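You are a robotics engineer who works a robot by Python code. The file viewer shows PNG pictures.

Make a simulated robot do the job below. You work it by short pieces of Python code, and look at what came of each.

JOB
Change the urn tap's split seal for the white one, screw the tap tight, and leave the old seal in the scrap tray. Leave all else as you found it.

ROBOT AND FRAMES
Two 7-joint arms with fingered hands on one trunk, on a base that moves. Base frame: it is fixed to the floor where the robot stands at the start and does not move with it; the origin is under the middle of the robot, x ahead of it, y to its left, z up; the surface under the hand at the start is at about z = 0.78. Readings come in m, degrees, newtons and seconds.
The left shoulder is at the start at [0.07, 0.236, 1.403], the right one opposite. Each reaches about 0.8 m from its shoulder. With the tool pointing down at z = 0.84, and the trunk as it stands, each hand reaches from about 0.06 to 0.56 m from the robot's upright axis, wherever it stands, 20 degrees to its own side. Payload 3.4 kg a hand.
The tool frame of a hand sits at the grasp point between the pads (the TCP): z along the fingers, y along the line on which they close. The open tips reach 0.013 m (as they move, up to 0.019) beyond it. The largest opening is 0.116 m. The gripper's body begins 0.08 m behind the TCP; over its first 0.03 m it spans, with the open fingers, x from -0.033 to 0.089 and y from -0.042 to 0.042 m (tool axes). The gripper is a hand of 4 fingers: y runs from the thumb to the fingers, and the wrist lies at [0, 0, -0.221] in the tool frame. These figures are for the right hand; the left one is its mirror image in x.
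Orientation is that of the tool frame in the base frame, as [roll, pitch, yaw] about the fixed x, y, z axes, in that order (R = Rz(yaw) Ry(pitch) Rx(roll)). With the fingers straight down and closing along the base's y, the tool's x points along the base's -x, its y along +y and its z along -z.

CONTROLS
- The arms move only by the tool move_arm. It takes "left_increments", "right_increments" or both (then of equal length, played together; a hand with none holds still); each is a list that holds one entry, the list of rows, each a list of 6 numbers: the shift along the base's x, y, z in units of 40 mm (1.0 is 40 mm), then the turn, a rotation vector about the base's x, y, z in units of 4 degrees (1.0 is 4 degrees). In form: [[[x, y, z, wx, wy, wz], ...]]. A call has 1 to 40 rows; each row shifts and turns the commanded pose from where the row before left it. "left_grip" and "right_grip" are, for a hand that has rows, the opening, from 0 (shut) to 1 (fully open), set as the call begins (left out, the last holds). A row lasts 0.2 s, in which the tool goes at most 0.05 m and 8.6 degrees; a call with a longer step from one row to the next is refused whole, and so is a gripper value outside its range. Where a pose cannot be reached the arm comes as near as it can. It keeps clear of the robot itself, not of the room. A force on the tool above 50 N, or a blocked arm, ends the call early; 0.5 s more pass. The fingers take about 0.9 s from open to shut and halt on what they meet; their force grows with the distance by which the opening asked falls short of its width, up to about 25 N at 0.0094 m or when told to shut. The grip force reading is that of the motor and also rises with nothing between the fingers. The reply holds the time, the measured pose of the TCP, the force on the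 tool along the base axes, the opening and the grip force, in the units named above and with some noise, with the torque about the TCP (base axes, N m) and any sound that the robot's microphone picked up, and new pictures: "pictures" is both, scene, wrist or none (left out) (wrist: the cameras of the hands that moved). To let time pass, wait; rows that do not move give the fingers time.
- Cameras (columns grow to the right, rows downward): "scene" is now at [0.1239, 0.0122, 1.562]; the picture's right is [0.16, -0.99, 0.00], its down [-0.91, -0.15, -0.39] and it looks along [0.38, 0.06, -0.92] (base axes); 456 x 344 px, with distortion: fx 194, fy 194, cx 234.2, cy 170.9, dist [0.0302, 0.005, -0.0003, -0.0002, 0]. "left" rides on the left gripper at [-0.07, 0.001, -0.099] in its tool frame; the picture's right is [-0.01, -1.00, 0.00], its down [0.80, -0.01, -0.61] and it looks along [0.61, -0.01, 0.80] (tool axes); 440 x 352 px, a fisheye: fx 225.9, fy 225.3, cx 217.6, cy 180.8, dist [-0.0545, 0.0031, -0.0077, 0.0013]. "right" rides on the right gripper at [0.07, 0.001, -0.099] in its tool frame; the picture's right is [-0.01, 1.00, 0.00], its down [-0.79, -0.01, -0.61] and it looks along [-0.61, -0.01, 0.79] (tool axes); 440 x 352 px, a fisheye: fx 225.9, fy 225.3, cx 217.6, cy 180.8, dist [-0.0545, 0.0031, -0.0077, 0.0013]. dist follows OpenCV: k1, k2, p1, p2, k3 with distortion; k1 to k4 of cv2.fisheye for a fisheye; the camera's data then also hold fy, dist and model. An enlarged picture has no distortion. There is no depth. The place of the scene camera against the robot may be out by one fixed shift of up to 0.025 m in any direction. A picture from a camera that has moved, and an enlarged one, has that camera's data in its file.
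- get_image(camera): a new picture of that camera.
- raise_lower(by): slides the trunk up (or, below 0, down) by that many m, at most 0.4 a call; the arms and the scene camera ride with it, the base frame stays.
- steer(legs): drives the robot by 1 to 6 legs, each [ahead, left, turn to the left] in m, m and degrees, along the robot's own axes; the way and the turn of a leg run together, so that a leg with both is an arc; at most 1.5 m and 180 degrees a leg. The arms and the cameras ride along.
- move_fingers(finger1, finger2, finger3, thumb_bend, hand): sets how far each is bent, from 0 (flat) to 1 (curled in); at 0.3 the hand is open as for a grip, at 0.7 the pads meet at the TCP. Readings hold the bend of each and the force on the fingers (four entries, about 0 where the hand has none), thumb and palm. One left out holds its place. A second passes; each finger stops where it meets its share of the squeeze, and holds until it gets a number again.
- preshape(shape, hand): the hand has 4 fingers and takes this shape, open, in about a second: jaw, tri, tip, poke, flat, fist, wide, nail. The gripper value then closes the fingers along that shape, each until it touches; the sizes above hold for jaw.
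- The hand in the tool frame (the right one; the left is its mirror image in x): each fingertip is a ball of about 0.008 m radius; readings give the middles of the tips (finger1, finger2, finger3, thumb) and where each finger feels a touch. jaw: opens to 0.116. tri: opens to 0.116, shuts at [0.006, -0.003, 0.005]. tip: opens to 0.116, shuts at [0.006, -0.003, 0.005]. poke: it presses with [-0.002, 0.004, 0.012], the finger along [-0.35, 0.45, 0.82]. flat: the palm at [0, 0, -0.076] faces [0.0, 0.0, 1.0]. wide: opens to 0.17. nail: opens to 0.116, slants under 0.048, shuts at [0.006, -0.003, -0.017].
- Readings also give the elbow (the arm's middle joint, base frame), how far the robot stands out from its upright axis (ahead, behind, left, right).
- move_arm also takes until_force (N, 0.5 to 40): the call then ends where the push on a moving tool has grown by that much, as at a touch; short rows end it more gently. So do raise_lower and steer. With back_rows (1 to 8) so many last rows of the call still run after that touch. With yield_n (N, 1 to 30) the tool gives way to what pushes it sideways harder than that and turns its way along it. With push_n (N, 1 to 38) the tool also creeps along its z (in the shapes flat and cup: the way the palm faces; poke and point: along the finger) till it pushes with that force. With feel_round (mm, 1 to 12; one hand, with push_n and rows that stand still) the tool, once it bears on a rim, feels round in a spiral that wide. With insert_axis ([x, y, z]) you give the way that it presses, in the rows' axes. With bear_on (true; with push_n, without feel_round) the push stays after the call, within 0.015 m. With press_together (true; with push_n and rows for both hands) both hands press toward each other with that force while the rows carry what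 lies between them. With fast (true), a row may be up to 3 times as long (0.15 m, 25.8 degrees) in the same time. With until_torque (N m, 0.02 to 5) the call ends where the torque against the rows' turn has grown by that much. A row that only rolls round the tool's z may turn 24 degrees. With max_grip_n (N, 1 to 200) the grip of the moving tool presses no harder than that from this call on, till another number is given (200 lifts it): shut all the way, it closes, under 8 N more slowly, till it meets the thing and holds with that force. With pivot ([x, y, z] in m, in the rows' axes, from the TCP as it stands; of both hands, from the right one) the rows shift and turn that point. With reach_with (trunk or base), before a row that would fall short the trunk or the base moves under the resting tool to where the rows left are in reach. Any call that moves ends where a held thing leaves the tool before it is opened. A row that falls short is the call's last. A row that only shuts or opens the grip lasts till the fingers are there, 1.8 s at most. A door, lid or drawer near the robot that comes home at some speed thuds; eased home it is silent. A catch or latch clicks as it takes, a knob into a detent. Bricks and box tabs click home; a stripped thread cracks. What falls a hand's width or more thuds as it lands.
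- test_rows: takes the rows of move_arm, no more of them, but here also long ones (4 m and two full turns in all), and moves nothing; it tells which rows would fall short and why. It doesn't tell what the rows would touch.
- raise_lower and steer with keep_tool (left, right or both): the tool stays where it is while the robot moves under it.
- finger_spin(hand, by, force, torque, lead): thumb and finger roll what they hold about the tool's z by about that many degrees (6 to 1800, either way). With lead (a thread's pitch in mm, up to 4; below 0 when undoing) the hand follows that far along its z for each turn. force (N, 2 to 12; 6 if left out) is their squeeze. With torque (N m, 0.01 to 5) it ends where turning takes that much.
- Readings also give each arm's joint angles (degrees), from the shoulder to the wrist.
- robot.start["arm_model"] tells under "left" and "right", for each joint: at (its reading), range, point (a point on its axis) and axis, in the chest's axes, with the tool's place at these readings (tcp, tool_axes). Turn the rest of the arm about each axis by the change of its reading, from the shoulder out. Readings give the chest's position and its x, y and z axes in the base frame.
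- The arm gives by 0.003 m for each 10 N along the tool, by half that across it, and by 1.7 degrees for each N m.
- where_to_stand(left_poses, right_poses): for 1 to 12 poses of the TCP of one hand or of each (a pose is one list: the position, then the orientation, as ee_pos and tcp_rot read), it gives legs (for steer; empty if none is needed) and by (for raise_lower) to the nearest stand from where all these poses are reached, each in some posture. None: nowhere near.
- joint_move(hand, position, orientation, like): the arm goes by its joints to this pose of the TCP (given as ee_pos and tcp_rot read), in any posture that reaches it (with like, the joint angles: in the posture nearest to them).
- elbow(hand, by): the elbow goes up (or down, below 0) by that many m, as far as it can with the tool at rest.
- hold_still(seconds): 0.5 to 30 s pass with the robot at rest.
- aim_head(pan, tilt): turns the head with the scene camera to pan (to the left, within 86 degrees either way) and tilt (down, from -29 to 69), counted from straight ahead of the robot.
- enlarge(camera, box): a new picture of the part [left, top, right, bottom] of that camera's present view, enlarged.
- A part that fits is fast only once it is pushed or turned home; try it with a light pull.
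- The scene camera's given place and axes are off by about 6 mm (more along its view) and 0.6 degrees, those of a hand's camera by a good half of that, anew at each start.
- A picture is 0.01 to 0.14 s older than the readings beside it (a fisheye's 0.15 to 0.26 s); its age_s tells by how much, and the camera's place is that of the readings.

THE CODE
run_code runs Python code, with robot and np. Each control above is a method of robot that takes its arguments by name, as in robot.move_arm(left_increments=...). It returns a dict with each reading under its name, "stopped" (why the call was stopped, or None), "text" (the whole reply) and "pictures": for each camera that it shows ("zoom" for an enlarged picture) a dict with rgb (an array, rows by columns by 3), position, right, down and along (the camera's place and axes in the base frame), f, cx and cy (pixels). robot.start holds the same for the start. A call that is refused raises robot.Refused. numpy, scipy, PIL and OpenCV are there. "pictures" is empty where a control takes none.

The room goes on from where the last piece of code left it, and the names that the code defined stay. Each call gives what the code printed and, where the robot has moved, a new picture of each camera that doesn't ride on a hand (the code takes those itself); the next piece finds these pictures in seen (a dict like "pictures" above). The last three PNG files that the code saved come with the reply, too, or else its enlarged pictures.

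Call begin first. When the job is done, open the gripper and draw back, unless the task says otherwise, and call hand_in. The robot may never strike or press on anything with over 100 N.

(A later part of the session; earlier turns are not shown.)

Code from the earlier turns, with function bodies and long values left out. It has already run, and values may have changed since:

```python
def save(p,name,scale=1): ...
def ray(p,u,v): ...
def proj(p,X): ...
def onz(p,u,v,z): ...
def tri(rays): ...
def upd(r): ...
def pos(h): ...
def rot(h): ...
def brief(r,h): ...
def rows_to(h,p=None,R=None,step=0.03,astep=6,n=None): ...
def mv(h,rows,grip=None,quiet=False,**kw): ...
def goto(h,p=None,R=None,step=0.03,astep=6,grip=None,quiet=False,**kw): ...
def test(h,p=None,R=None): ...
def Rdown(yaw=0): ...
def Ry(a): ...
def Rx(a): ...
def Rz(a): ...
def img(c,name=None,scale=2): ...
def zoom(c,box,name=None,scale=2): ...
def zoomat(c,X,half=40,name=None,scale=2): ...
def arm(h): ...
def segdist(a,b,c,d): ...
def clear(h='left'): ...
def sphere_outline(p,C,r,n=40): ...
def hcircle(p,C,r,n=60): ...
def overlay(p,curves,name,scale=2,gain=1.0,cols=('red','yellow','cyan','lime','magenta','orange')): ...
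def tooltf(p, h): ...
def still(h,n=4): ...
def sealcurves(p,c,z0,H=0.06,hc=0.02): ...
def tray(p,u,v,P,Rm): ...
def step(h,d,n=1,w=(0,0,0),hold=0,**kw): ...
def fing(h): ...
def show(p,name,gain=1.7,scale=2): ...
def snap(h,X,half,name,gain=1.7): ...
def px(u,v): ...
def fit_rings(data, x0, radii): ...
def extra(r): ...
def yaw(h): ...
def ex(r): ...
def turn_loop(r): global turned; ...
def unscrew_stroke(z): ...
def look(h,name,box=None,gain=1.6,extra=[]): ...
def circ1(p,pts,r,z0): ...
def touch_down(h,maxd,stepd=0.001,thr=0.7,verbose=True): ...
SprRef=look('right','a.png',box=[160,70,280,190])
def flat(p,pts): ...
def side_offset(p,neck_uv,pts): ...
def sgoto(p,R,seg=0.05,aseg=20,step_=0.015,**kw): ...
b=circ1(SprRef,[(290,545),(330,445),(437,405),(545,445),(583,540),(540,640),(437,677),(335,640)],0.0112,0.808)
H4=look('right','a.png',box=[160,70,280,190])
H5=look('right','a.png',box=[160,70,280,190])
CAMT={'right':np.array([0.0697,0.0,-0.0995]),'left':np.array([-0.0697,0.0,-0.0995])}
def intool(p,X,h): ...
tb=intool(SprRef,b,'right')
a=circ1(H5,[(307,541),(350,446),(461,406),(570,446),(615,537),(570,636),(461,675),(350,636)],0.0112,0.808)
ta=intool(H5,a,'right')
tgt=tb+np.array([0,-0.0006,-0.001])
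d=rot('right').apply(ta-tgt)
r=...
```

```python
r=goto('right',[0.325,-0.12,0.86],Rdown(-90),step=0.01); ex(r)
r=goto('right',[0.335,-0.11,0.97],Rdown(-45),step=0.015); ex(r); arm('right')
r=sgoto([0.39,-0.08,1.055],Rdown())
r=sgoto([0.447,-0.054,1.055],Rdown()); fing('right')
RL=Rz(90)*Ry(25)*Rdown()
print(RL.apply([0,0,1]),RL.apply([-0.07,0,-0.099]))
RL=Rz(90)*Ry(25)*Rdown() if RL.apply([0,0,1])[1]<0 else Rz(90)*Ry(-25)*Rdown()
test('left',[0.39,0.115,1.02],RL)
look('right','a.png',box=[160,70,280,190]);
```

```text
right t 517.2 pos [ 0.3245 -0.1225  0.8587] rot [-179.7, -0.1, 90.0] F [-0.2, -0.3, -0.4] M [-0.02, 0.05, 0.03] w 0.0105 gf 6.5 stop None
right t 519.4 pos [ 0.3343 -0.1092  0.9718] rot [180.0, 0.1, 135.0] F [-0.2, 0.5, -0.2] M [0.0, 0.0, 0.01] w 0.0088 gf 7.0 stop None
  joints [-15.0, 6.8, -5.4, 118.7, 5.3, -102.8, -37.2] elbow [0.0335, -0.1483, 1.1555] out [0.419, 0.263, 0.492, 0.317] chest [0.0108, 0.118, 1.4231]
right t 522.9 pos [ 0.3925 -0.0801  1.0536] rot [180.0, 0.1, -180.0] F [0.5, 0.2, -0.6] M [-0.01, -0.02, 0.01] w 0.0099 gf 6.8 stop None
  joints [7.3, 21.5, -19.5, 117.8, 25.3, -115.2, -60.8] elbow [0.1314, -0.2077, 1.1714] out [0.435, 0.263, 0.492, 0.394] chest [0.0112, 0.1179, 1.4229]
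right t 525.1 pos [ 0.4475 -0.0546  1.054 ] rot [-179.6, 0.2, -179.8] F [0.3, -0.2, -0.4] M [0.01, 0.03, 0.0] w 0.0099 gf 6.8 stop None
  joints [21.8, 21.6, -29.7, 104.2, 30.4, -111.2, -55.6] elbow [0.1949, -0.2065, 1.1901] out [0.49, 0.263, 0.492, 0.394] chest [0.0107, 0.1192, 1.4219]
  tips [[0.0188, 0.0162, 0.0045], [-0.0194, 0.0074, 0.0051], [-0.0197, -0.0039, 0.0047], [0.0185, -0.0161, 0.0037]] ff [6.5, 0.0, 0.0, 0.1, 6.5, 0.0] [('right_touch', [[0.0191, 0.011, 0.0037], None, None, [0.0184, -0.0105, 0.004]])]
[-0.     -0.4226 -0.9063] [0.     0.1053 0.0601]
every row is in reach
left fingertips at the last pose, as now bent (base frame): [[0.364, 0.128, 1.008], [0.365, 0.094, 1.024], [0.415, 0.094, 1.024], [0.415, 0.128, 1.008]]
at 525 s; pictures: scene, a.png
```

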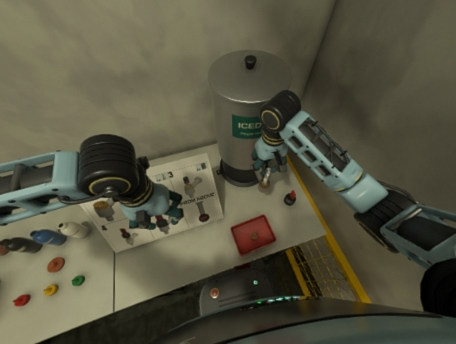

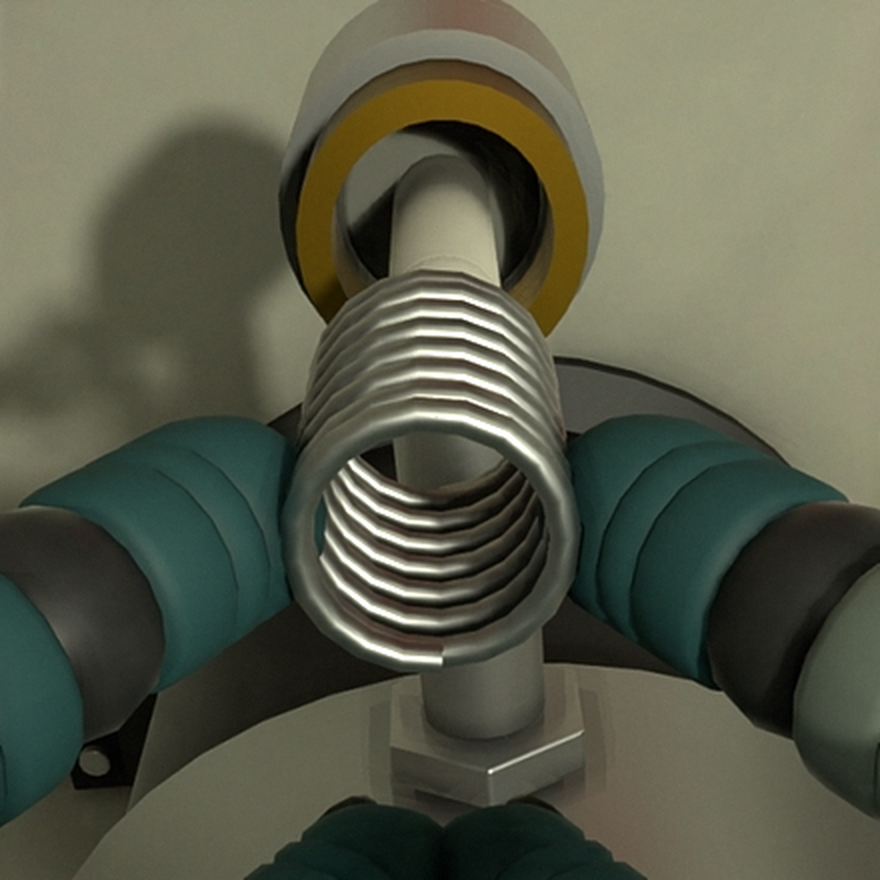

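```python
r=goto('left',[0.39,0.125,1.02],RL,step=0.015,astep=6,grip=0.7); ex(r); arm('left')
r=step('right',[0,0.001,-0.015],4,hold=2,until_force=2.5); ex(r)
J1=look('right','a.png',box=[160,70,280,190])
J2=snap('left',[0.4275,-0.053,1.0],30,'b.png',1.3)
```

```text
left t 529.6 pos [0.3887 0.1225 1.0204] rot [180.0, -24.9, -90.1] F [-0.2, -0.4, -0.3] M [-0.03, 0.0, -0.03] w 0.0814 gf 0.1 stop None
  joints [47.6, 35.6, -79.5, 106.2, -117.0, 61.7, 66.4] elbow [0.2589, 0.4871, 1.2646] out [0.489, 0.263, 0.437, 0.394] chest [0.0106, 0.1186, 1.4223]
right t 530.9 pos [ 0.4488 -0.0522  1.0403] rot [-179.6, 0.2, -179.8] F [-0.4, 0.4, -0.6] M [-0.01, 0.01, -0.01] w 0.0105 gf 6.8 stop None
at 531 s; pictures: scene, a.png, b.png
```

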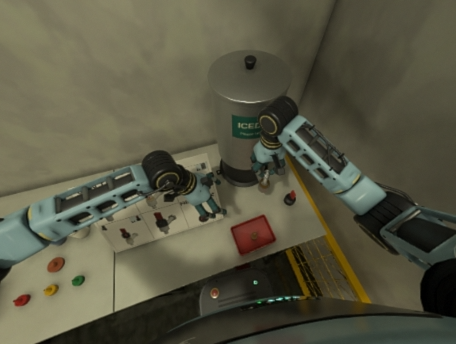

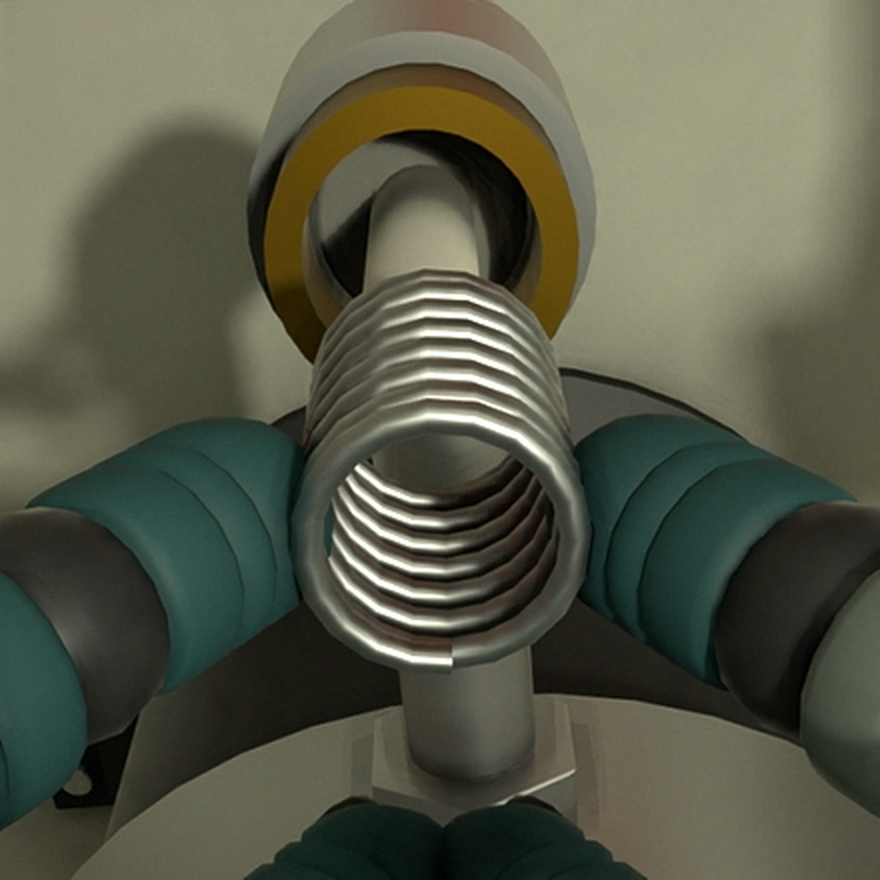

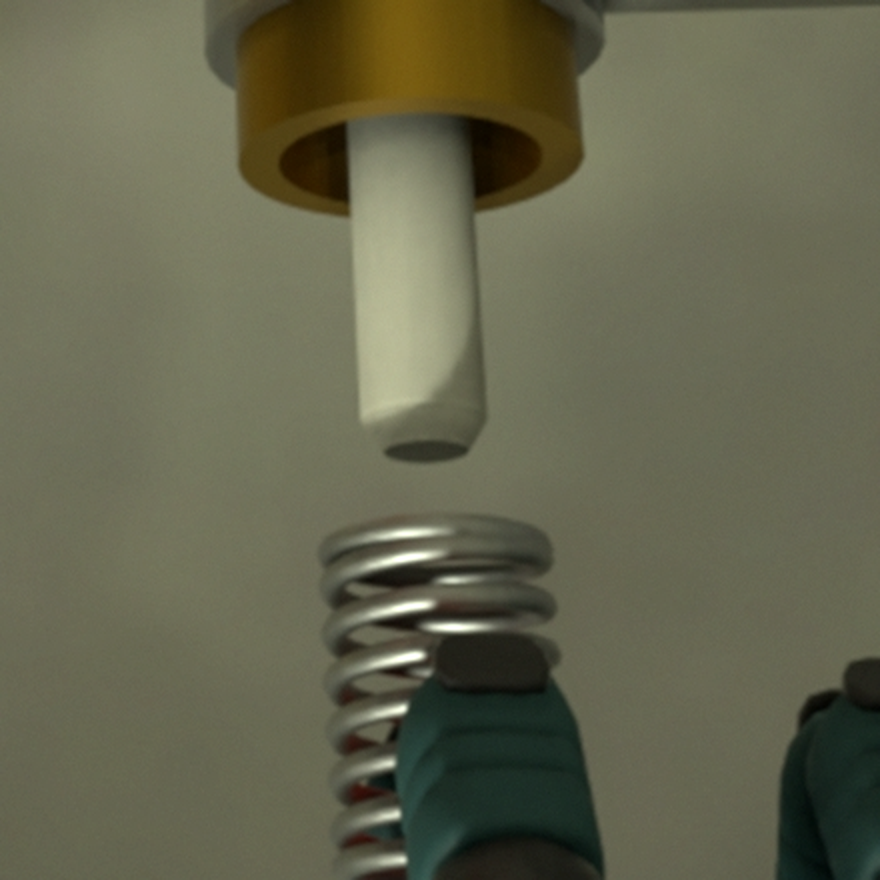

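```python
r=step('right',[-0.0004,-0.0012,-0.004],2,hold=2)
J3=look('right','a.png',box=[160,70,280,190])
r=step('right',[0,0,-0.014],7,hold=3,until_force=1.8); ex(r); print(r.get('right_mean force'))
J4=look('right','b.png',box=[160,70,280,190])
if not r['stopped']:
    r=step('right',[0,0,-0.026],13,hold=3,until_force=1.8); ex(r); print(r.get('right_mean force'))
    if not r['stopped']: ok,f=touch_down('right',0.012,thr=0.8)
fing('right')
J5=snap('left',[0.4275,-0.053,0.99],30,'c.png',1.3)
```

```text
right t 531.8 pos [ 0.4479 -0.0536  1.0369] rot [-179.6, 0.3, -179.8] F [-0.1, 0.4, -0.9] M [0.01, -0.02, 0.0] w 0.0105 gf 7.4 stop None
right t 534.0 pos [ 0.4469 -0.0543  1.023 ] rot [-179.6, 0.3, -179.8] F [-0.4, -0.4, 1.1] M [-0.01, -0.01, 0.0] w 0.0105 gf 7.4 stop None
[0.08, 0.25, -0.33]
right t 537.4 pos [ 0.448  -0.0547  0.998 ] rot [-179.6, 0.3, -179.8] F [-0.4, 0.0, 0.1] M [0.0, -0.01, 0.02] w 0.0105 gf 6.8 stop None
[0.14, 0.21, -0.09]
   0.001 [ 0.4457 -0.0536  0.9973] [0.25 0.45 0.13]
   0.002 [ 0.4465 -0.0535  0.9947] [0.28 0.11 0.53]
   0.003 [ 0.4458 -0.0543  0.9942] [-0.3  -0.12  0.09]
   0.004 [ 0.4469 -0.054   0.9929] [0.02 0.12 0.45]
   0.005 [ 0.4468 -0.0543  0.9915] [-0.04  0.06  0.54]
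   0.006 [ 0.4473 -0.055   0.9912] [0.14 0.45 0.08]
   0.007 [ 0.4475 -0.0537  0.9902] [-0.27 -0.11  1.53]
  tips [[0.019, 0.0165, 0.0042], [-0.0194, 0.0074, 0.0051], [-0.0197, -0.0039, 0.0047], [0.0189, -0.0152, 0.0038]] ff [7.9, 0.0, 0.0, 0.0, 6.6, 0.0] [('right_touch', [[0.0192, 0.0112, 0.006], None, None, [0.0184, -0.0098, 0.004]])]
at 546 s; pictures: scene, a.png, b.png, c.png
```

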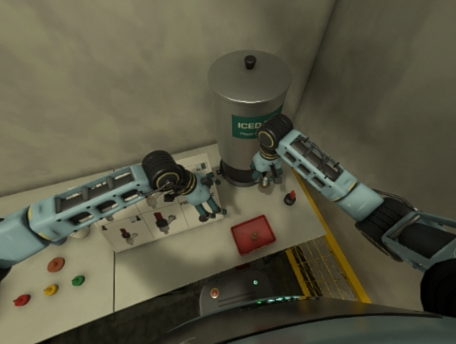

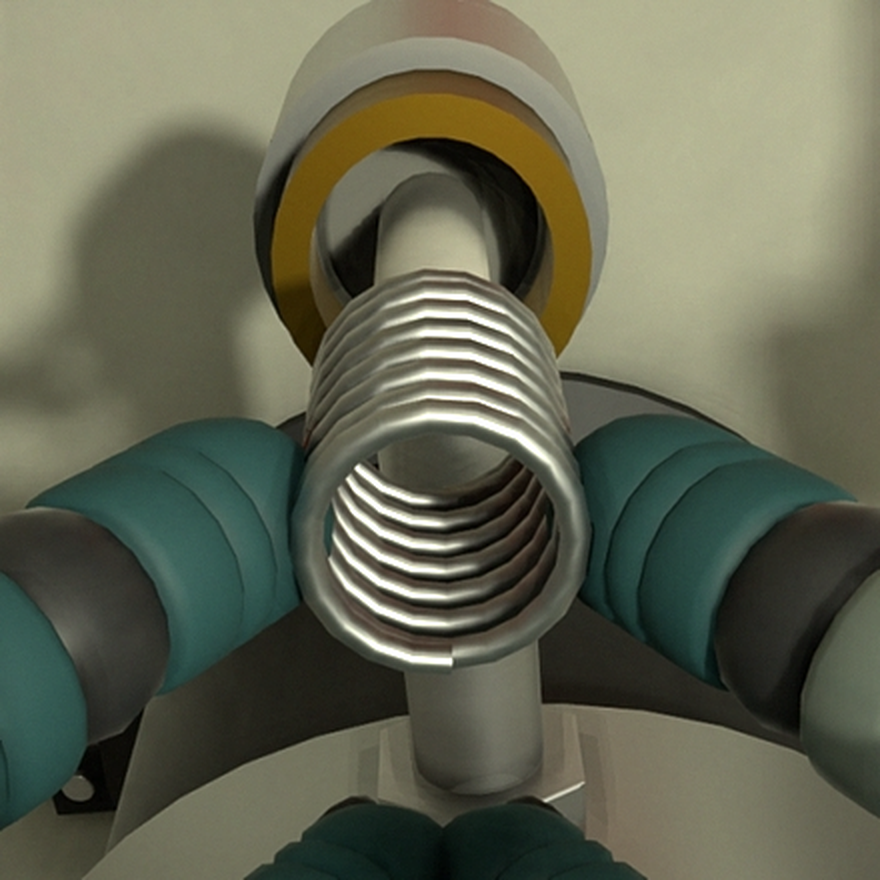

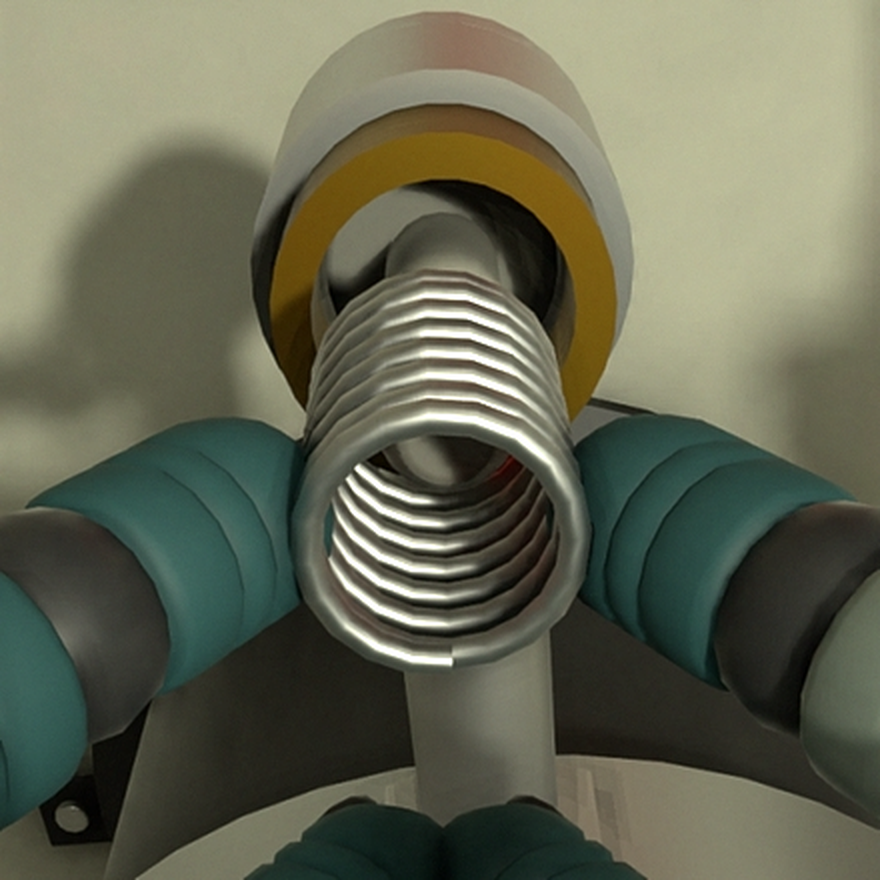

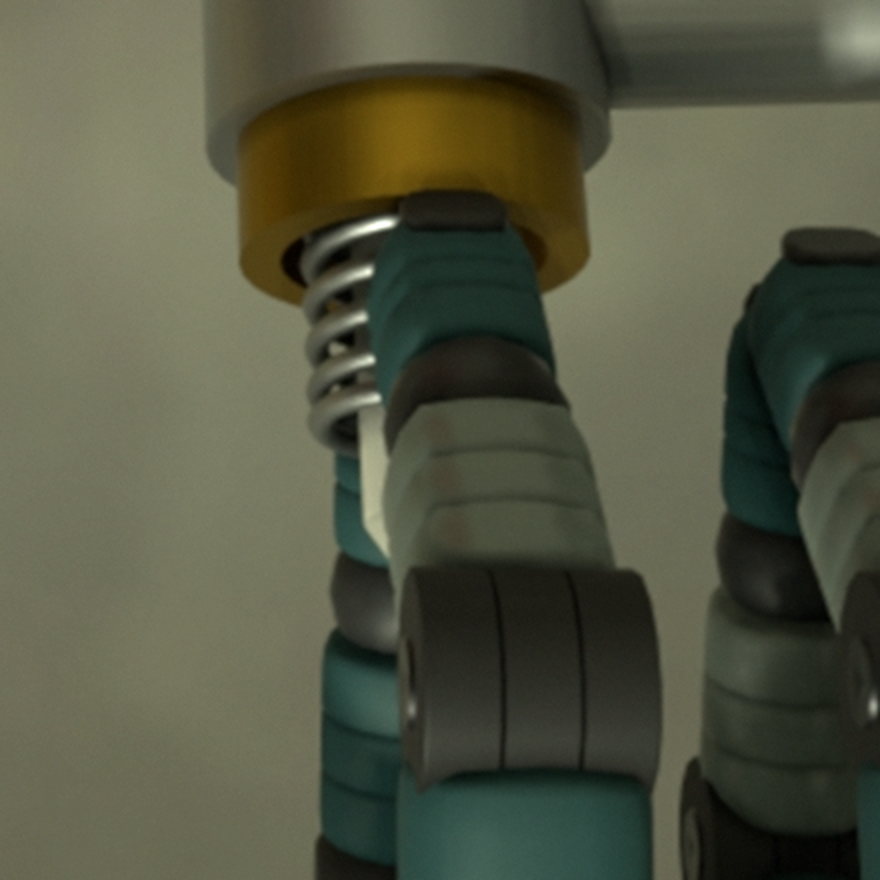

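```python
r=step('right',[0,0,0.0008],1,hold=1)
r=mv('right',[[0]*6]*5,grip=0.38); ex(r)
r=step('right',[0,0,0.06],8,until_force=3); ex(r)
J6=look('right','a.png',box=[160,50,280,170])
J7=snap('left',[0.4275,-0.053,0.99],30,'b.png',1.3)
r=sgoto([0.36,-0.06,1.05],Ry(-20)*Rdown())
r=sgoto([0.345,-0.055,1.02],Ry(-32)*Rdown(),grip=0.55)
C1b=snap('right',[0.4265,-0.052,0.975],50,'c.png',1.6)
```

```text
right t 546.5 pos [ 0.4475 -0.0537  0.9902] rot [-179.7, 0.2, -179.8] F [-0.5, -0.5, 1.5] M [0.02, 0.02, 0.02] w 0.0105 gf 7.1 stop None
right t 548.5 pos [ 0.4472 -0.0544  0.9903] rot [-179.6, 0.3, -179.8] F [-1.1, -1.0, -0.4] M [-0.01, 0.0, 0.01] w 0.0445 gf 0.0 stop None
right t 551.5 pos [ 0.4473 -0.0536  1.0514] rot [-179.6, 0.3, -179.8] F [0.4, -0.2, 0.1] M [0.01, -0.01, -0.05] w 0.0445 gf 0.1 stop None
right t 553.9 pos [ 0.3602 -0.0591  1.0496] rot [-179.8, 19.8, -180.0] F [0.0, -0.1, -0.3] M [0.0, 0.0, 0.03] w 0.0445 gf 0.0 stop None
  joints [-5.6, 37.7, -31.6, 135.8, 14.2, -93.3, -43.7] elbow [0.0784, -0.2724, 1.1961] out [0.451, 0.263, 0.436, 0.466] chest [0.0099, 0.1178, 1.4224]
right t 555.1 pos [ 0.3441 -0.0561  1.0194] rot [-179.7, 32.1, -179.8] F [1.0, 1.0, 0.6] M [0.01, -0.02, -0.03] w 0.0633 gf 0.1 stop None
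  joints [-18.0, 42.7, -36.6, 136.4, -6.5, -74.6, -35.3] elbow [0.0312, -0.2929, 1.2132] out [0.451, 0.263, 0.436, 0.484] chest [0.0095, 0.1176, 1.4224]
at 555 s; pictures: scene, a.png, b.png, c.png
```

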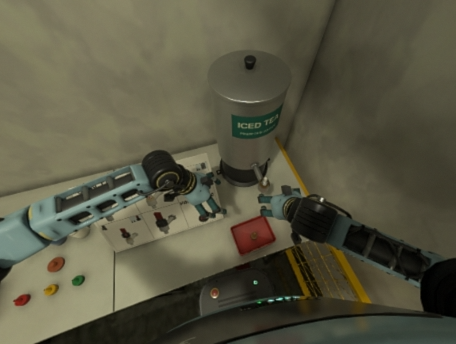

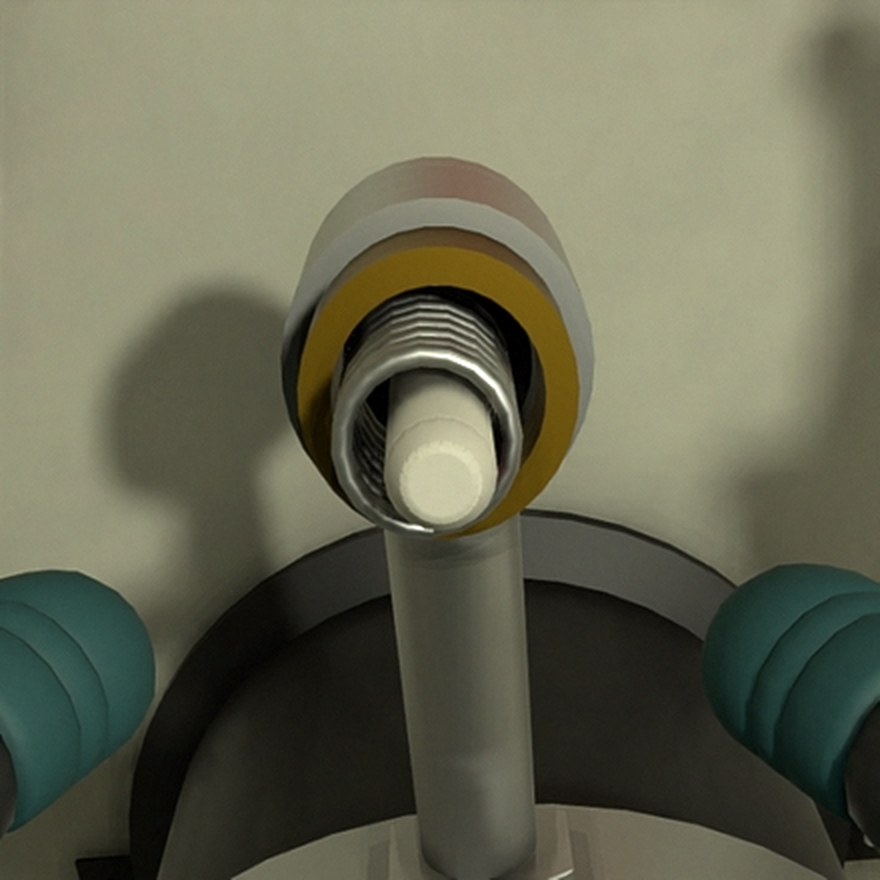

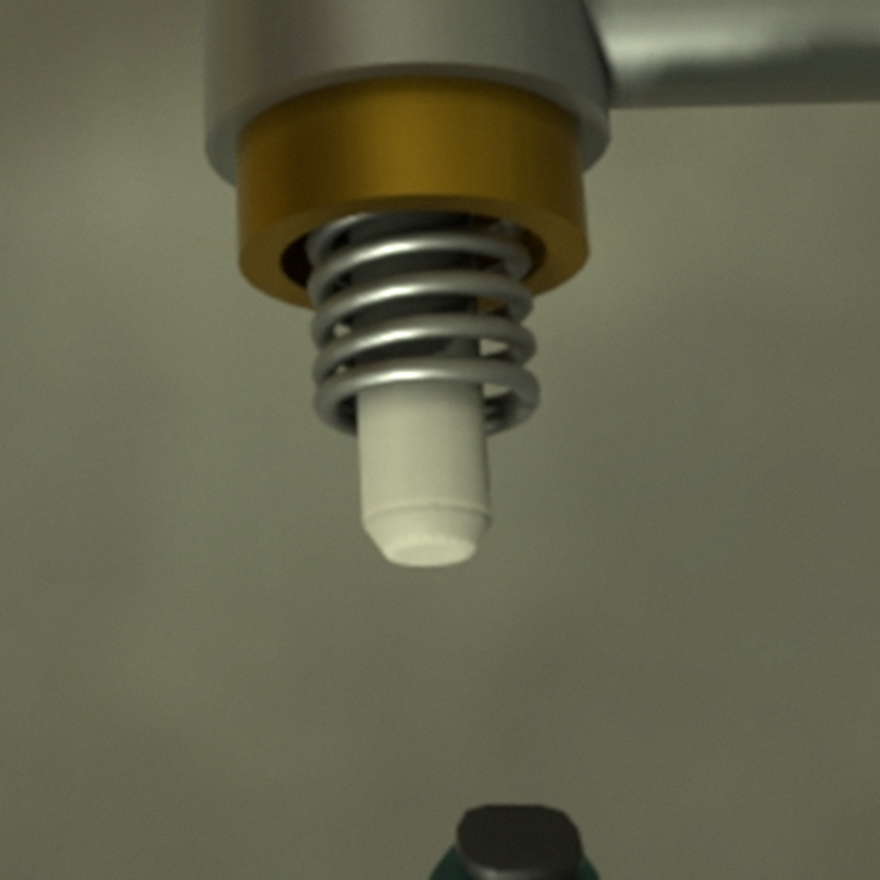

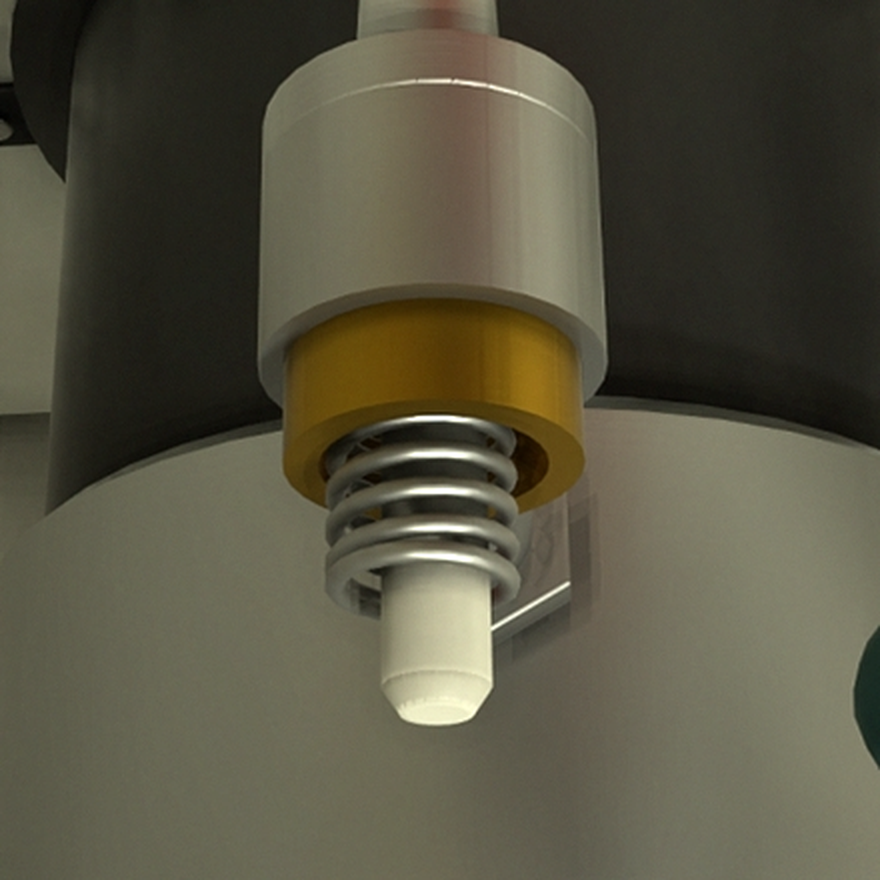

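```python
r=upd(robot.elbow(hand='right',by=-0.05)); arm('right')
r=sgoto([0.365,-0.15,1.0],Ry(-12)*Rdown())
r=upd(robot.preshape(shape='jaw',hand='right'))
r=mv('right',[[0]*6]*4,grip=0.55)
r=sgoto([0.409,-0.1835,0.92],Rdown())
r=goto('right',[0.4093,-0.1835,0.83],Rdown(),step=0.012,until_force=3); ex(r)
r=goto('right',[0.4093,-0.1835,0.8025],Rdown(),step=0.006,until_force=3); ex(r); arm('right')
M1=look('right','a.png',box=[120,70,320,270],gain=1.7)
```

```text
joints [-26.5, 31.7, -27.6, 136.2, -9.3, -72.9, -47.7] elbow [-0.007, -0.2465, 1.1967] out [0.451, 0.263, 0.436, 0.441] chest [0.0096, 0.1176, 1.4228]
right t 559.1 pos [ 0.3655 -0.1501  0.9998] rot [-180.0, 11.9, 180.0] F [0.0, -0.2, -0.7] M [0.0, -0.01, 0.01] w 0.0637 gf 0.1 stop None
  joints [-15.2, 38.6, -11.6, 125.0, 26.9, -86.5, -61.2] elbow [0.0461, -0.2857, 1.2033] out [0.451, 0.263, 0.436, 0.477] chest [0.0097, 0.1175, 1.4219]
right t 561.8 pos [ 0.3656 -0.15    0.9998] rot [-180.0, 12.0, 180.0] F [0.8, -0.1, 0.1] M [-0.03, -0.01, 0.01] w 0.0634 gf 0.1 stop None
right t 564.6 pos [ 0.4084 -0.1813  0.9214] rot [180.0, 0.1, 180.0] F [-0.7, -1.0, 0.1] M [-0.03, -0.02, 0.0] w 0.0633 gf 0.0 stop None
  joints [3.1, 33.0, -19.3, 93.9, 32.1, -85.7, -72.1] elbow [0.1151, -0.258, 1.1859] out [0.451, 0.263, 0.436, 0.45] chest [0.0104, 0.1174, 1.4219]
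right t 568.8 pos [ 0.4092 -0.1851  0.8305] rot [180.0, 0.2, 180.0] F [-0.5, 1.3, 0.0] M [-0.03, 0.0, -0.02] w 0.0633 gf 0.1 stop None
right t 570.4 pos [ 0.4098 -0.1821  0.8007] rot [180.0, 0.0, 180.0] F [-1.1, -0.1, 0.1] M [-0.02, 0.02, 0.0] w 0.0633 gf 0.1 stop None
  joints [9.8, 23.7, -25.5, 63.2, 28.3, -65.0, -79.5] elbow [0.145, -0.2189, 1.1758] out [0.451, 0.263, 0.436, 0.404] chest [0.0104, 0.1176, 1.4219]
at 570 s; pictures: scene, a.png
```

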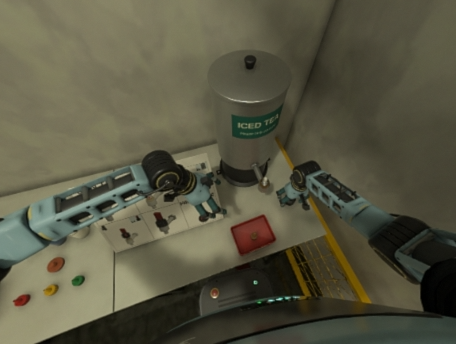

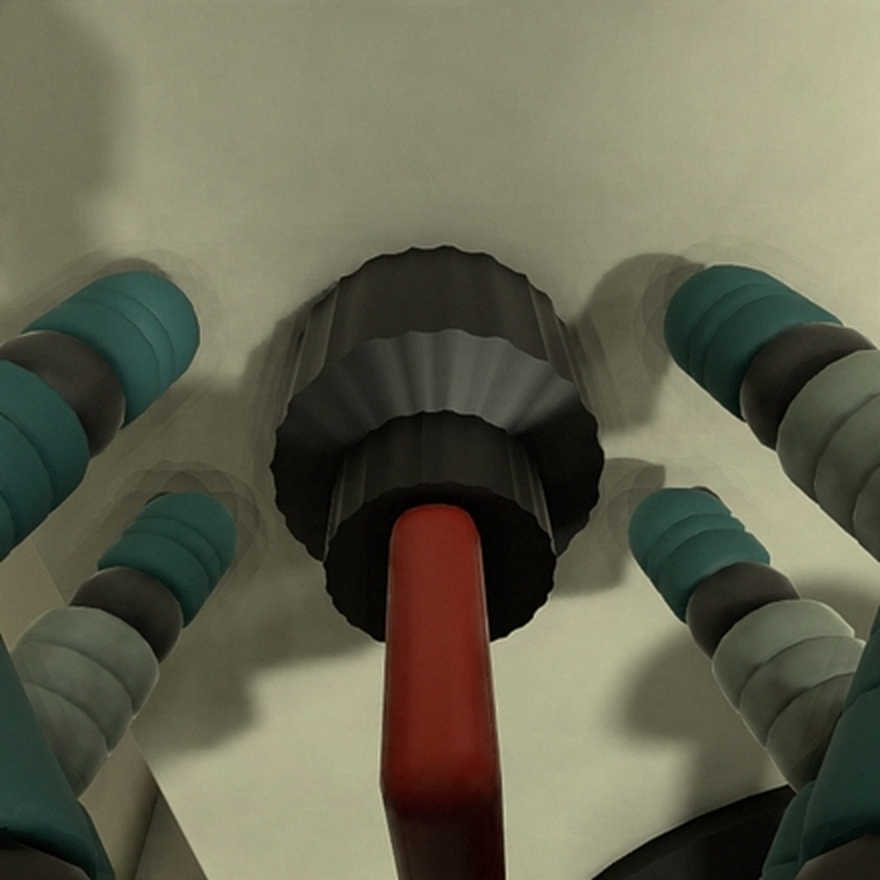

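```python
r=step('right',[-0.0009,0.0003,0],1,hold=1)
r=mv('right',[[0]*6]*10,grip=0,max_grip_n=7); fing('right')
r=mv('right',[[0]*6]*6,grip=0,max_grip_n=20); fing('right'); print(r['right_mean force'])
r=step('right',[0,0,0.04],6); ex(r)
M2=look('right','a.png',box=[120,70,320,270],gain=1.7)
r=sgoto([0.385,-0.16,0.98],Rdown())
r=sgoto([0.39,-0.12,1.06],Rdown())
r=sgoto([0.4275,-0.053,1.06],Rdown())
r=sgoto([0.4275,-0.053,1.05],Rdown(92),aseg=31); fing('right')
M3=look('right','b.png',box=[150,40,290,180],gain=1.7)
M4=snap('left',[0.4275,-0.053,1.0],35,'c.png',1.6)
```

```text
right t 571.0 pos [ 0.4085 -0.1827  0.8015] rot [180.0, 0.1, 180.0] F [0.5, 0.2, 0.0] M [0.01, -0.02, -0.01] w 0.0633 gf 0.0 stop None
right t 574.5 pos [ 0.4081 -0.1829  0.8014] rot [180.0, 0.1, 180.0] F [-0.3, 0.5, 0.4] M [0.01, 0.01, -0.02] w 0.0281 gf 7.4 stop None
  tips [[0.0189, 0.0203, 0.0042], [-0.019, 0.0219, 0.0045], [-0.0185, -0.0213, 0.0049], [0.0185, -0.0204, 0.0044]] ff [6.0, 5.4, 5.7, 0.0, 5.4, 0.0] [('right_touch', [[0.014, 0.0175, 0.0038], [-0.0146, 0.0184, 0.0042], [-0.0148, -0.0181, 0.0036], [0.0151, -0.0145, 0.0041]])]
right t 575.8 pos [ 0.4081 -0.1829  0.8014] rot [180.0, 0.1, 180.0] F [-0.6, 0.1, 0.3] M [0.0, -0.02, 0.02] w 0.027 gf 19.1 stop None
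  tips [[0.0191, 0.0191, 0.0031], [-0.0193, 0.0205, 0.0036], [-0.0194, -0.0214, 0.0033], [0.0192, -0.0189, 0.002]] ff [18.1, 18.4, 16.2, 0.0, 17.5, 0.0] [('right_touch', [[0.0144, 0.0168, 0.0042], [-0.015, 0.0173, 0.0043], [-0.015, -0.0171, 0.0039], [0.016, -0.0136, 0.0025]])]
[-0.17, 0.12, -0.17]
right t 577.7 pos [ 0.4082 -0.1824  0.8417] rot [180.0, 0.1, 180.0] F [0.0, 0.3, 0.2] M [0.03, 0.01, 0.03] w 0.027 gf 19.8 stop None
right t 582.2 pos [ 0.3861 -0.1605  0.979 ] rot [180.0, 0.2, 180.0] F [0.8, 0.2, -0.5] M [0.04, 0.01, 0.01] w 0.0267 gf 19.8 stop None
  joints [-0.9, 35.5, -16.8, 109.3, 33.4, -95.3, -65.8] elbow [0.0975, -0.2707, 1.1977] out [0.451, 0.263, 0.436, 0.463] chest [0.0106, 0.1176, 1.4233]
right t 586.1 pos [ 0.3893 -0.1207  1.0616] rot [-179.5, -0.4, 179.9] F [-1.2, -0.5, -0.4] M [0.04, -0.01, -0.01] w 0.0265 gf 20.2 stop None
  joints [9.1, 35.8, -21.4, 119.2, 39.0, -110.1, -55.2] elbow [0.1346, -0.2702, 1.2001] out [0.451, 0.263, 0.436, 0.462] chest [0.0109, 0.1177, 1.4228]
right t 588.7 pos [ 0.4245 -0.0524  1.0603] rot [-179.9, 0.1, -179.9] F [0.7, 0.6, 0.1] M [0.0, 0.0, -0.02] w 0.0265 gf 19.5 stop None
  joints [27.2, 33.7, -41.3, 109.8, 44.0, -105.4, -43.6] elbow [0.2028, -0.2541, 1.2207] out [0.469, 0.263, 0.437, 0.447] chest [0.0098, 0.1174, 1.4226]
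right t 594.4 pos [ 0.4263 -0.0541  1.0512] rot [-179.8, 0.2, -88.3] F [-0.3, 0.1, -0.3] M [0.04, 0.0, -0.02] w 0.0265 gf 19.9 stop None
  joints [39.2, 42.3, -57.4, 108.6, 54.7, -94.9, -128.1] elbow [0.2239, -0.2844, 1.261] out [0.48, 0.263, 0.437, 0.477] chest [0.01, 0.1173, 1.4226]
  tips [[0.0191, 0.0191, 0.0031], [-0.0191, 0.02, 0.0047], [-0.0191, -0.02, 0.0035], [0.0188, -0.0181, 0.0033]] ff [22.0, 23.3, 23.2, 0.0, 23.1, 0.0] [('right_touch', [[0.0147, 0.0162, 0.0041], [-0.0157, 0.0173, 0.0037], [-0.0149, -0.0164, 0.0042], [0.0157, -0.0155, 0.0037]])]
at 594 s; pictures: scene, a.png, b.png, c.png
```

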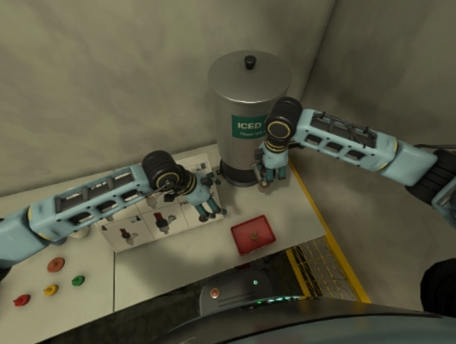

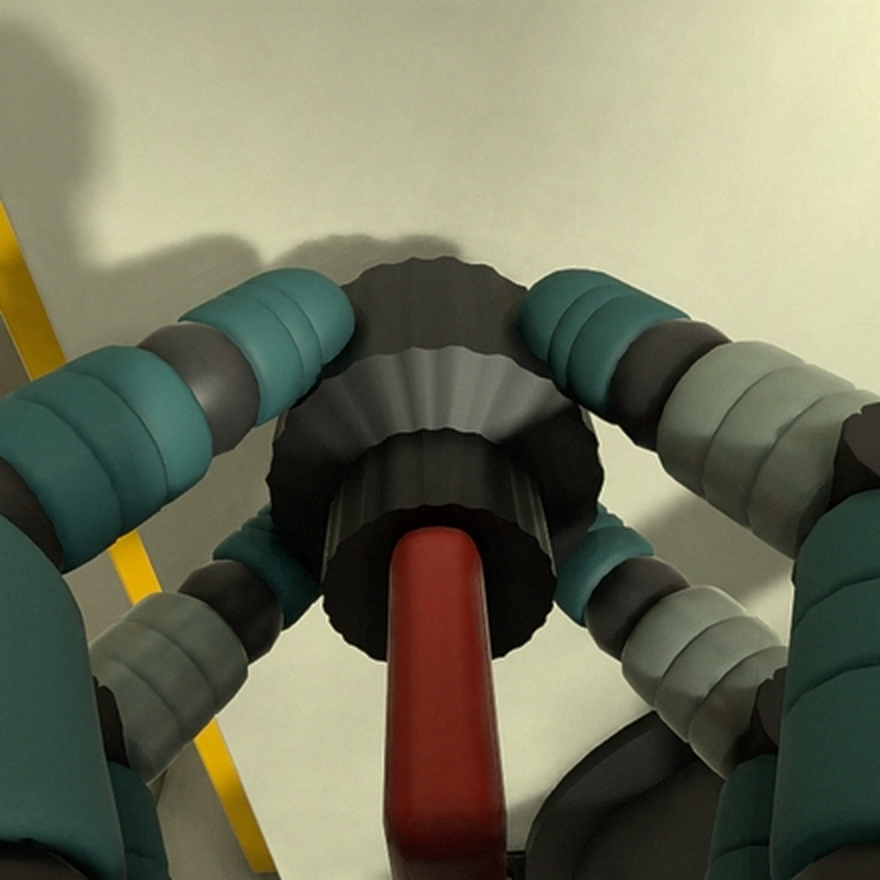

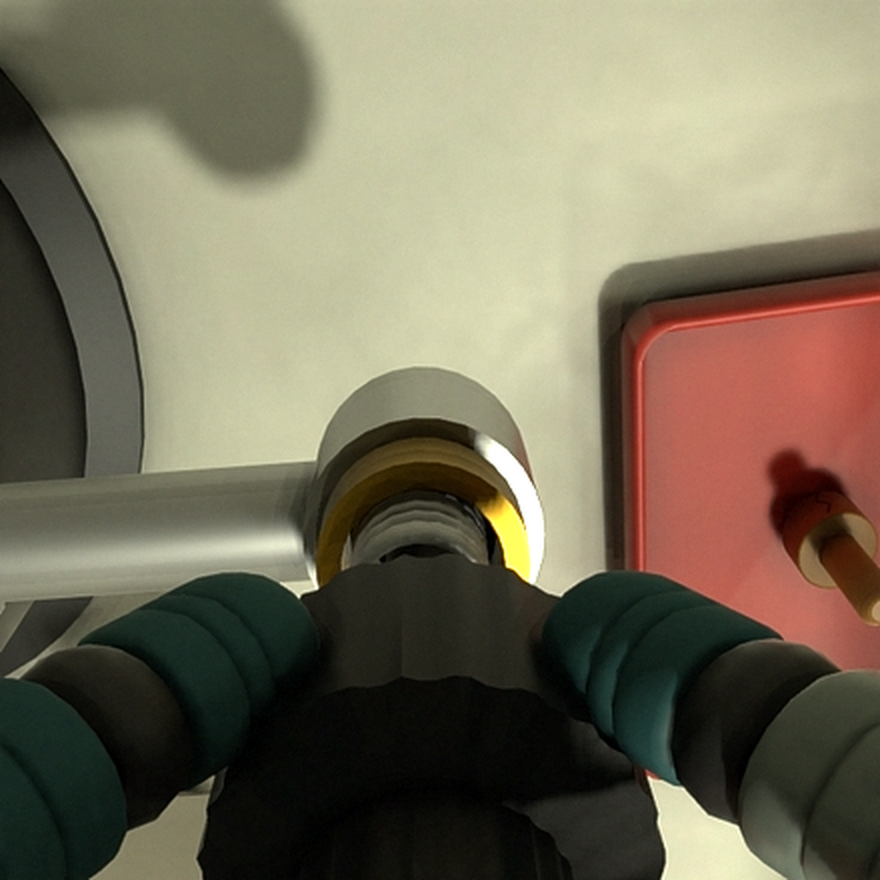

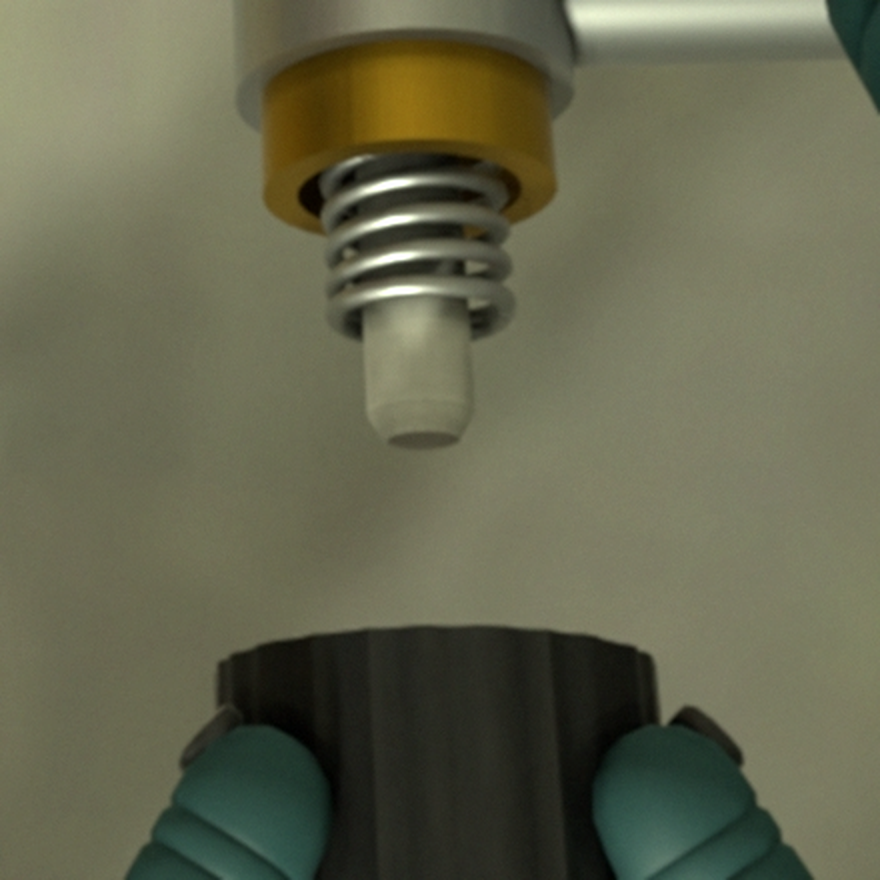

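```python
r=goto('right',[0.4272,-0.053,1.0238],Rdown(90),step=0.004,until_force=2.5); ex(r)
M5=look('right','a.png',box=[120,30,320,230],gain=1.7)
if not r['stopped']:
    r=step('right',[0,0,-0.018],9,hold=3,until_force=2.5); ex(r); print(r.get('right_mean force'))
    M6=look('right','b.png',box=[120,50,320,250],gain=1.7)
    M7=snap('left',[0.4275,-0.053,0.98],35,'c.png',1.6)
```

```text
right t 596.5 pos [ 0.4279 -0.0537  1.0216] rot [-179.7, 0.0, -89.7] F [-0.3, -0.3, 0.3] M [0.04, -0.03, -0.01] w 0.0264 gf 19.9 stop None
right t 599.6 pos [ 0.4295 -0.0535  1.0052] rot [-179.7, 0.0, -89.7] F [0.1, -0.2, -0.6] M [0.01, 0.04, 0.0] w 0.0264 gf 20.2 stop None
[-0.08, 0.0, -0.53]
at 600 s; pictures: scene, a.png, b.png, c.png
```

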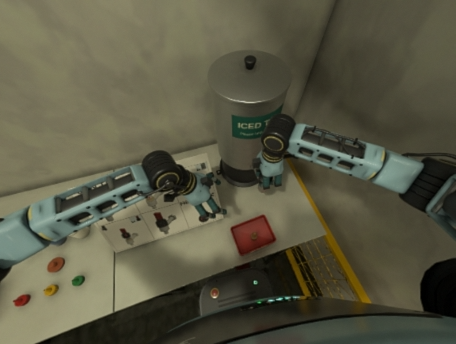

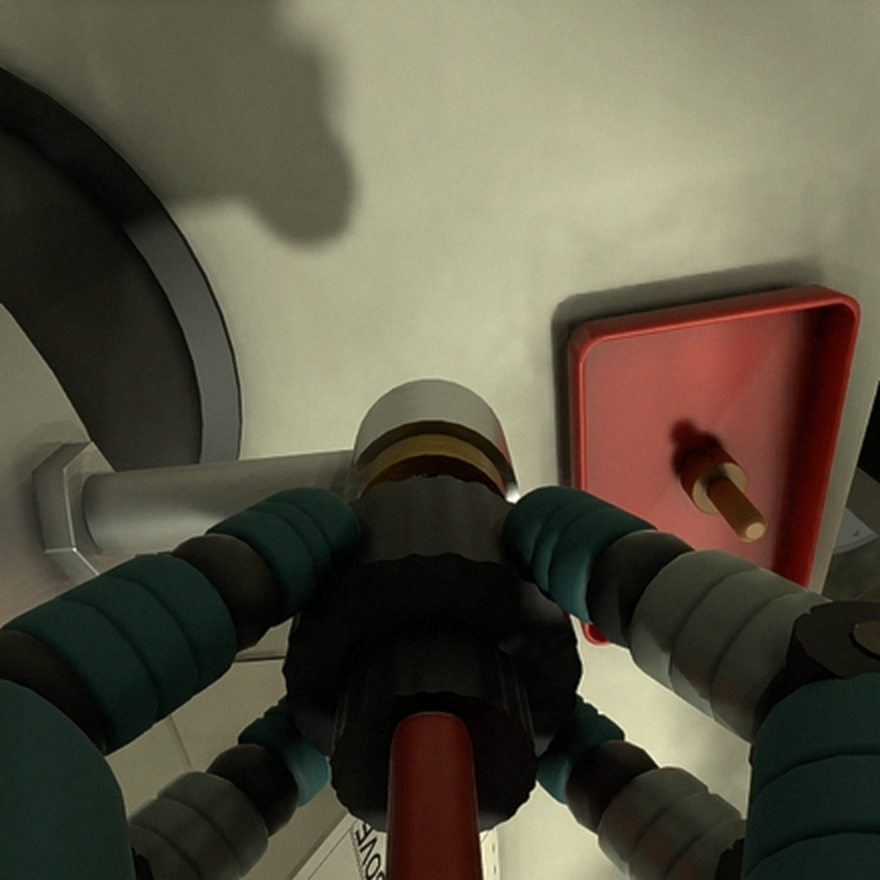

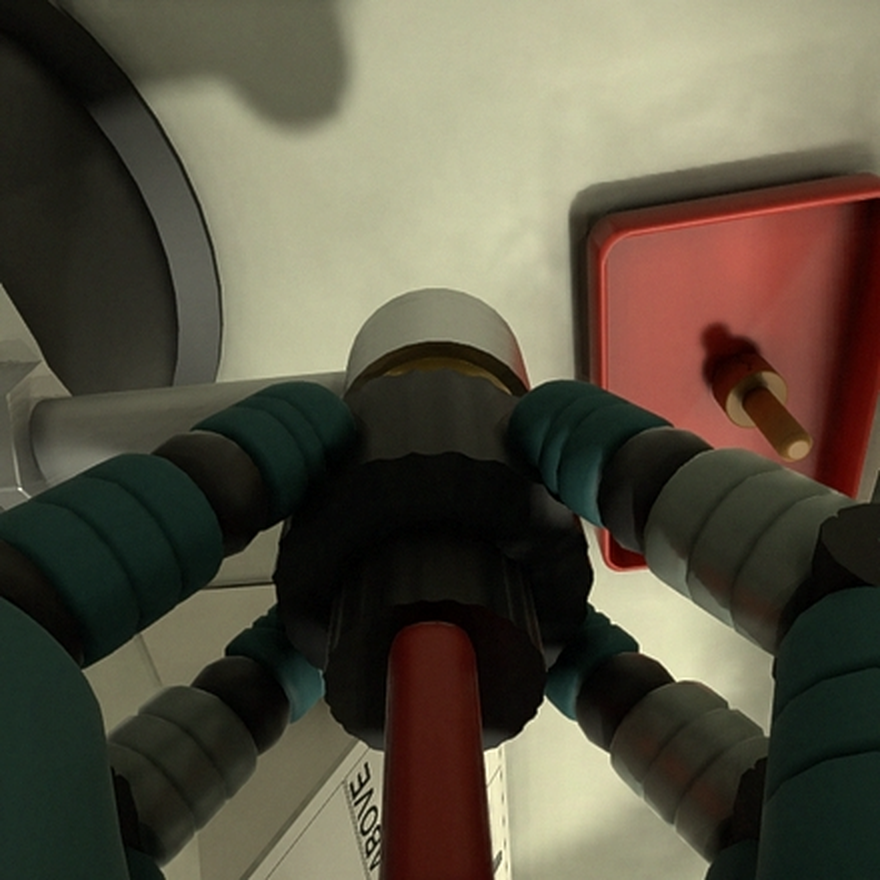

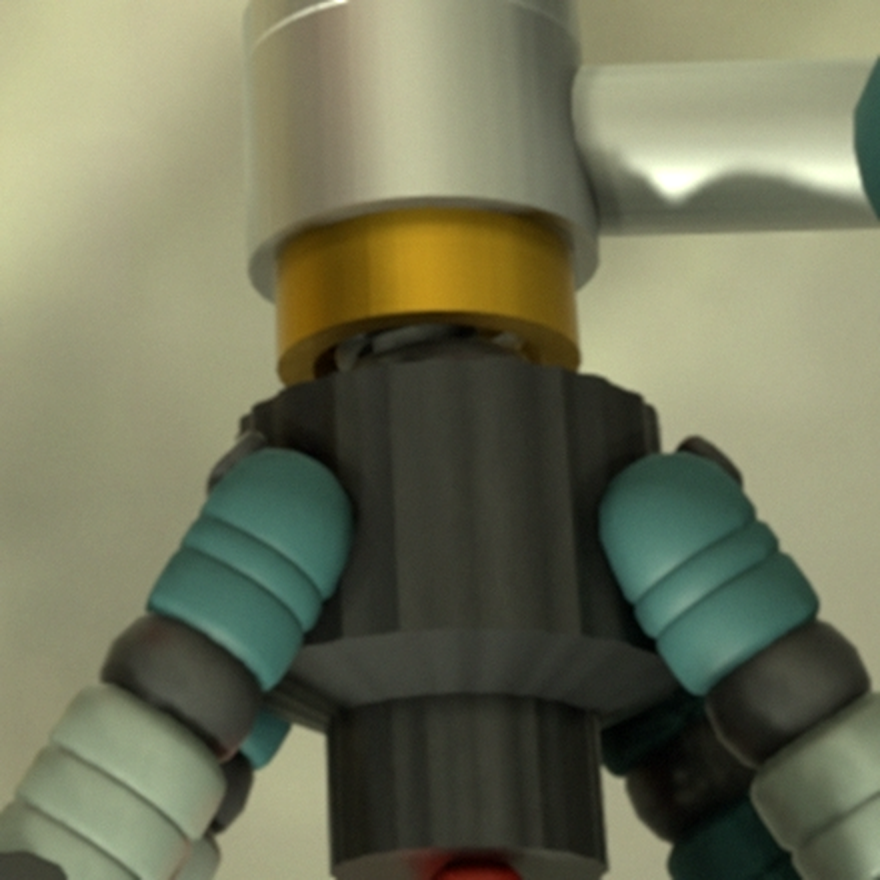

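```python
r=step('right',[-0.0018,-0.0007,-0.002],2,hold=2)
M7=snap('left',[0.4275,-0.053,0.98],35,'a.png',1.6)
ok,f=touch_down('right',0.018,stepd=0.001,thr=2.0)
M8=snap('left',[0.4275,-0.053,0.98],35,'b.png',1.6)
M9=look('right','c.png',box=[120,70,320,270],gain=1.7)
```

```text
right t 601.1 pos [ 0.4259 -0.0533  1.0033] rot [-179.7, 0.0, -89.7] F [0.3, 0.2, -0.4] M [-0.02, 0.0, 0.03] w 0.0264 gf 19.3 stop None
   0.001 [ 0.4267 -0.0541  1.0019] [ 0.16 -0.05  0.11]
   0.002 [ 0.4262 -0.0537  1.0008] [ 0.29 -0.08  0.13]
   0.003 [ 0.4259 -0.0551  0.9997] [0.57 0.11 1.24]
   0.004 [ 0.426  -0.0549  0.9995] [ 0.37 -0.1   4.15]
at 609 s; pictures: scene, a.png, b.png, c.png
```

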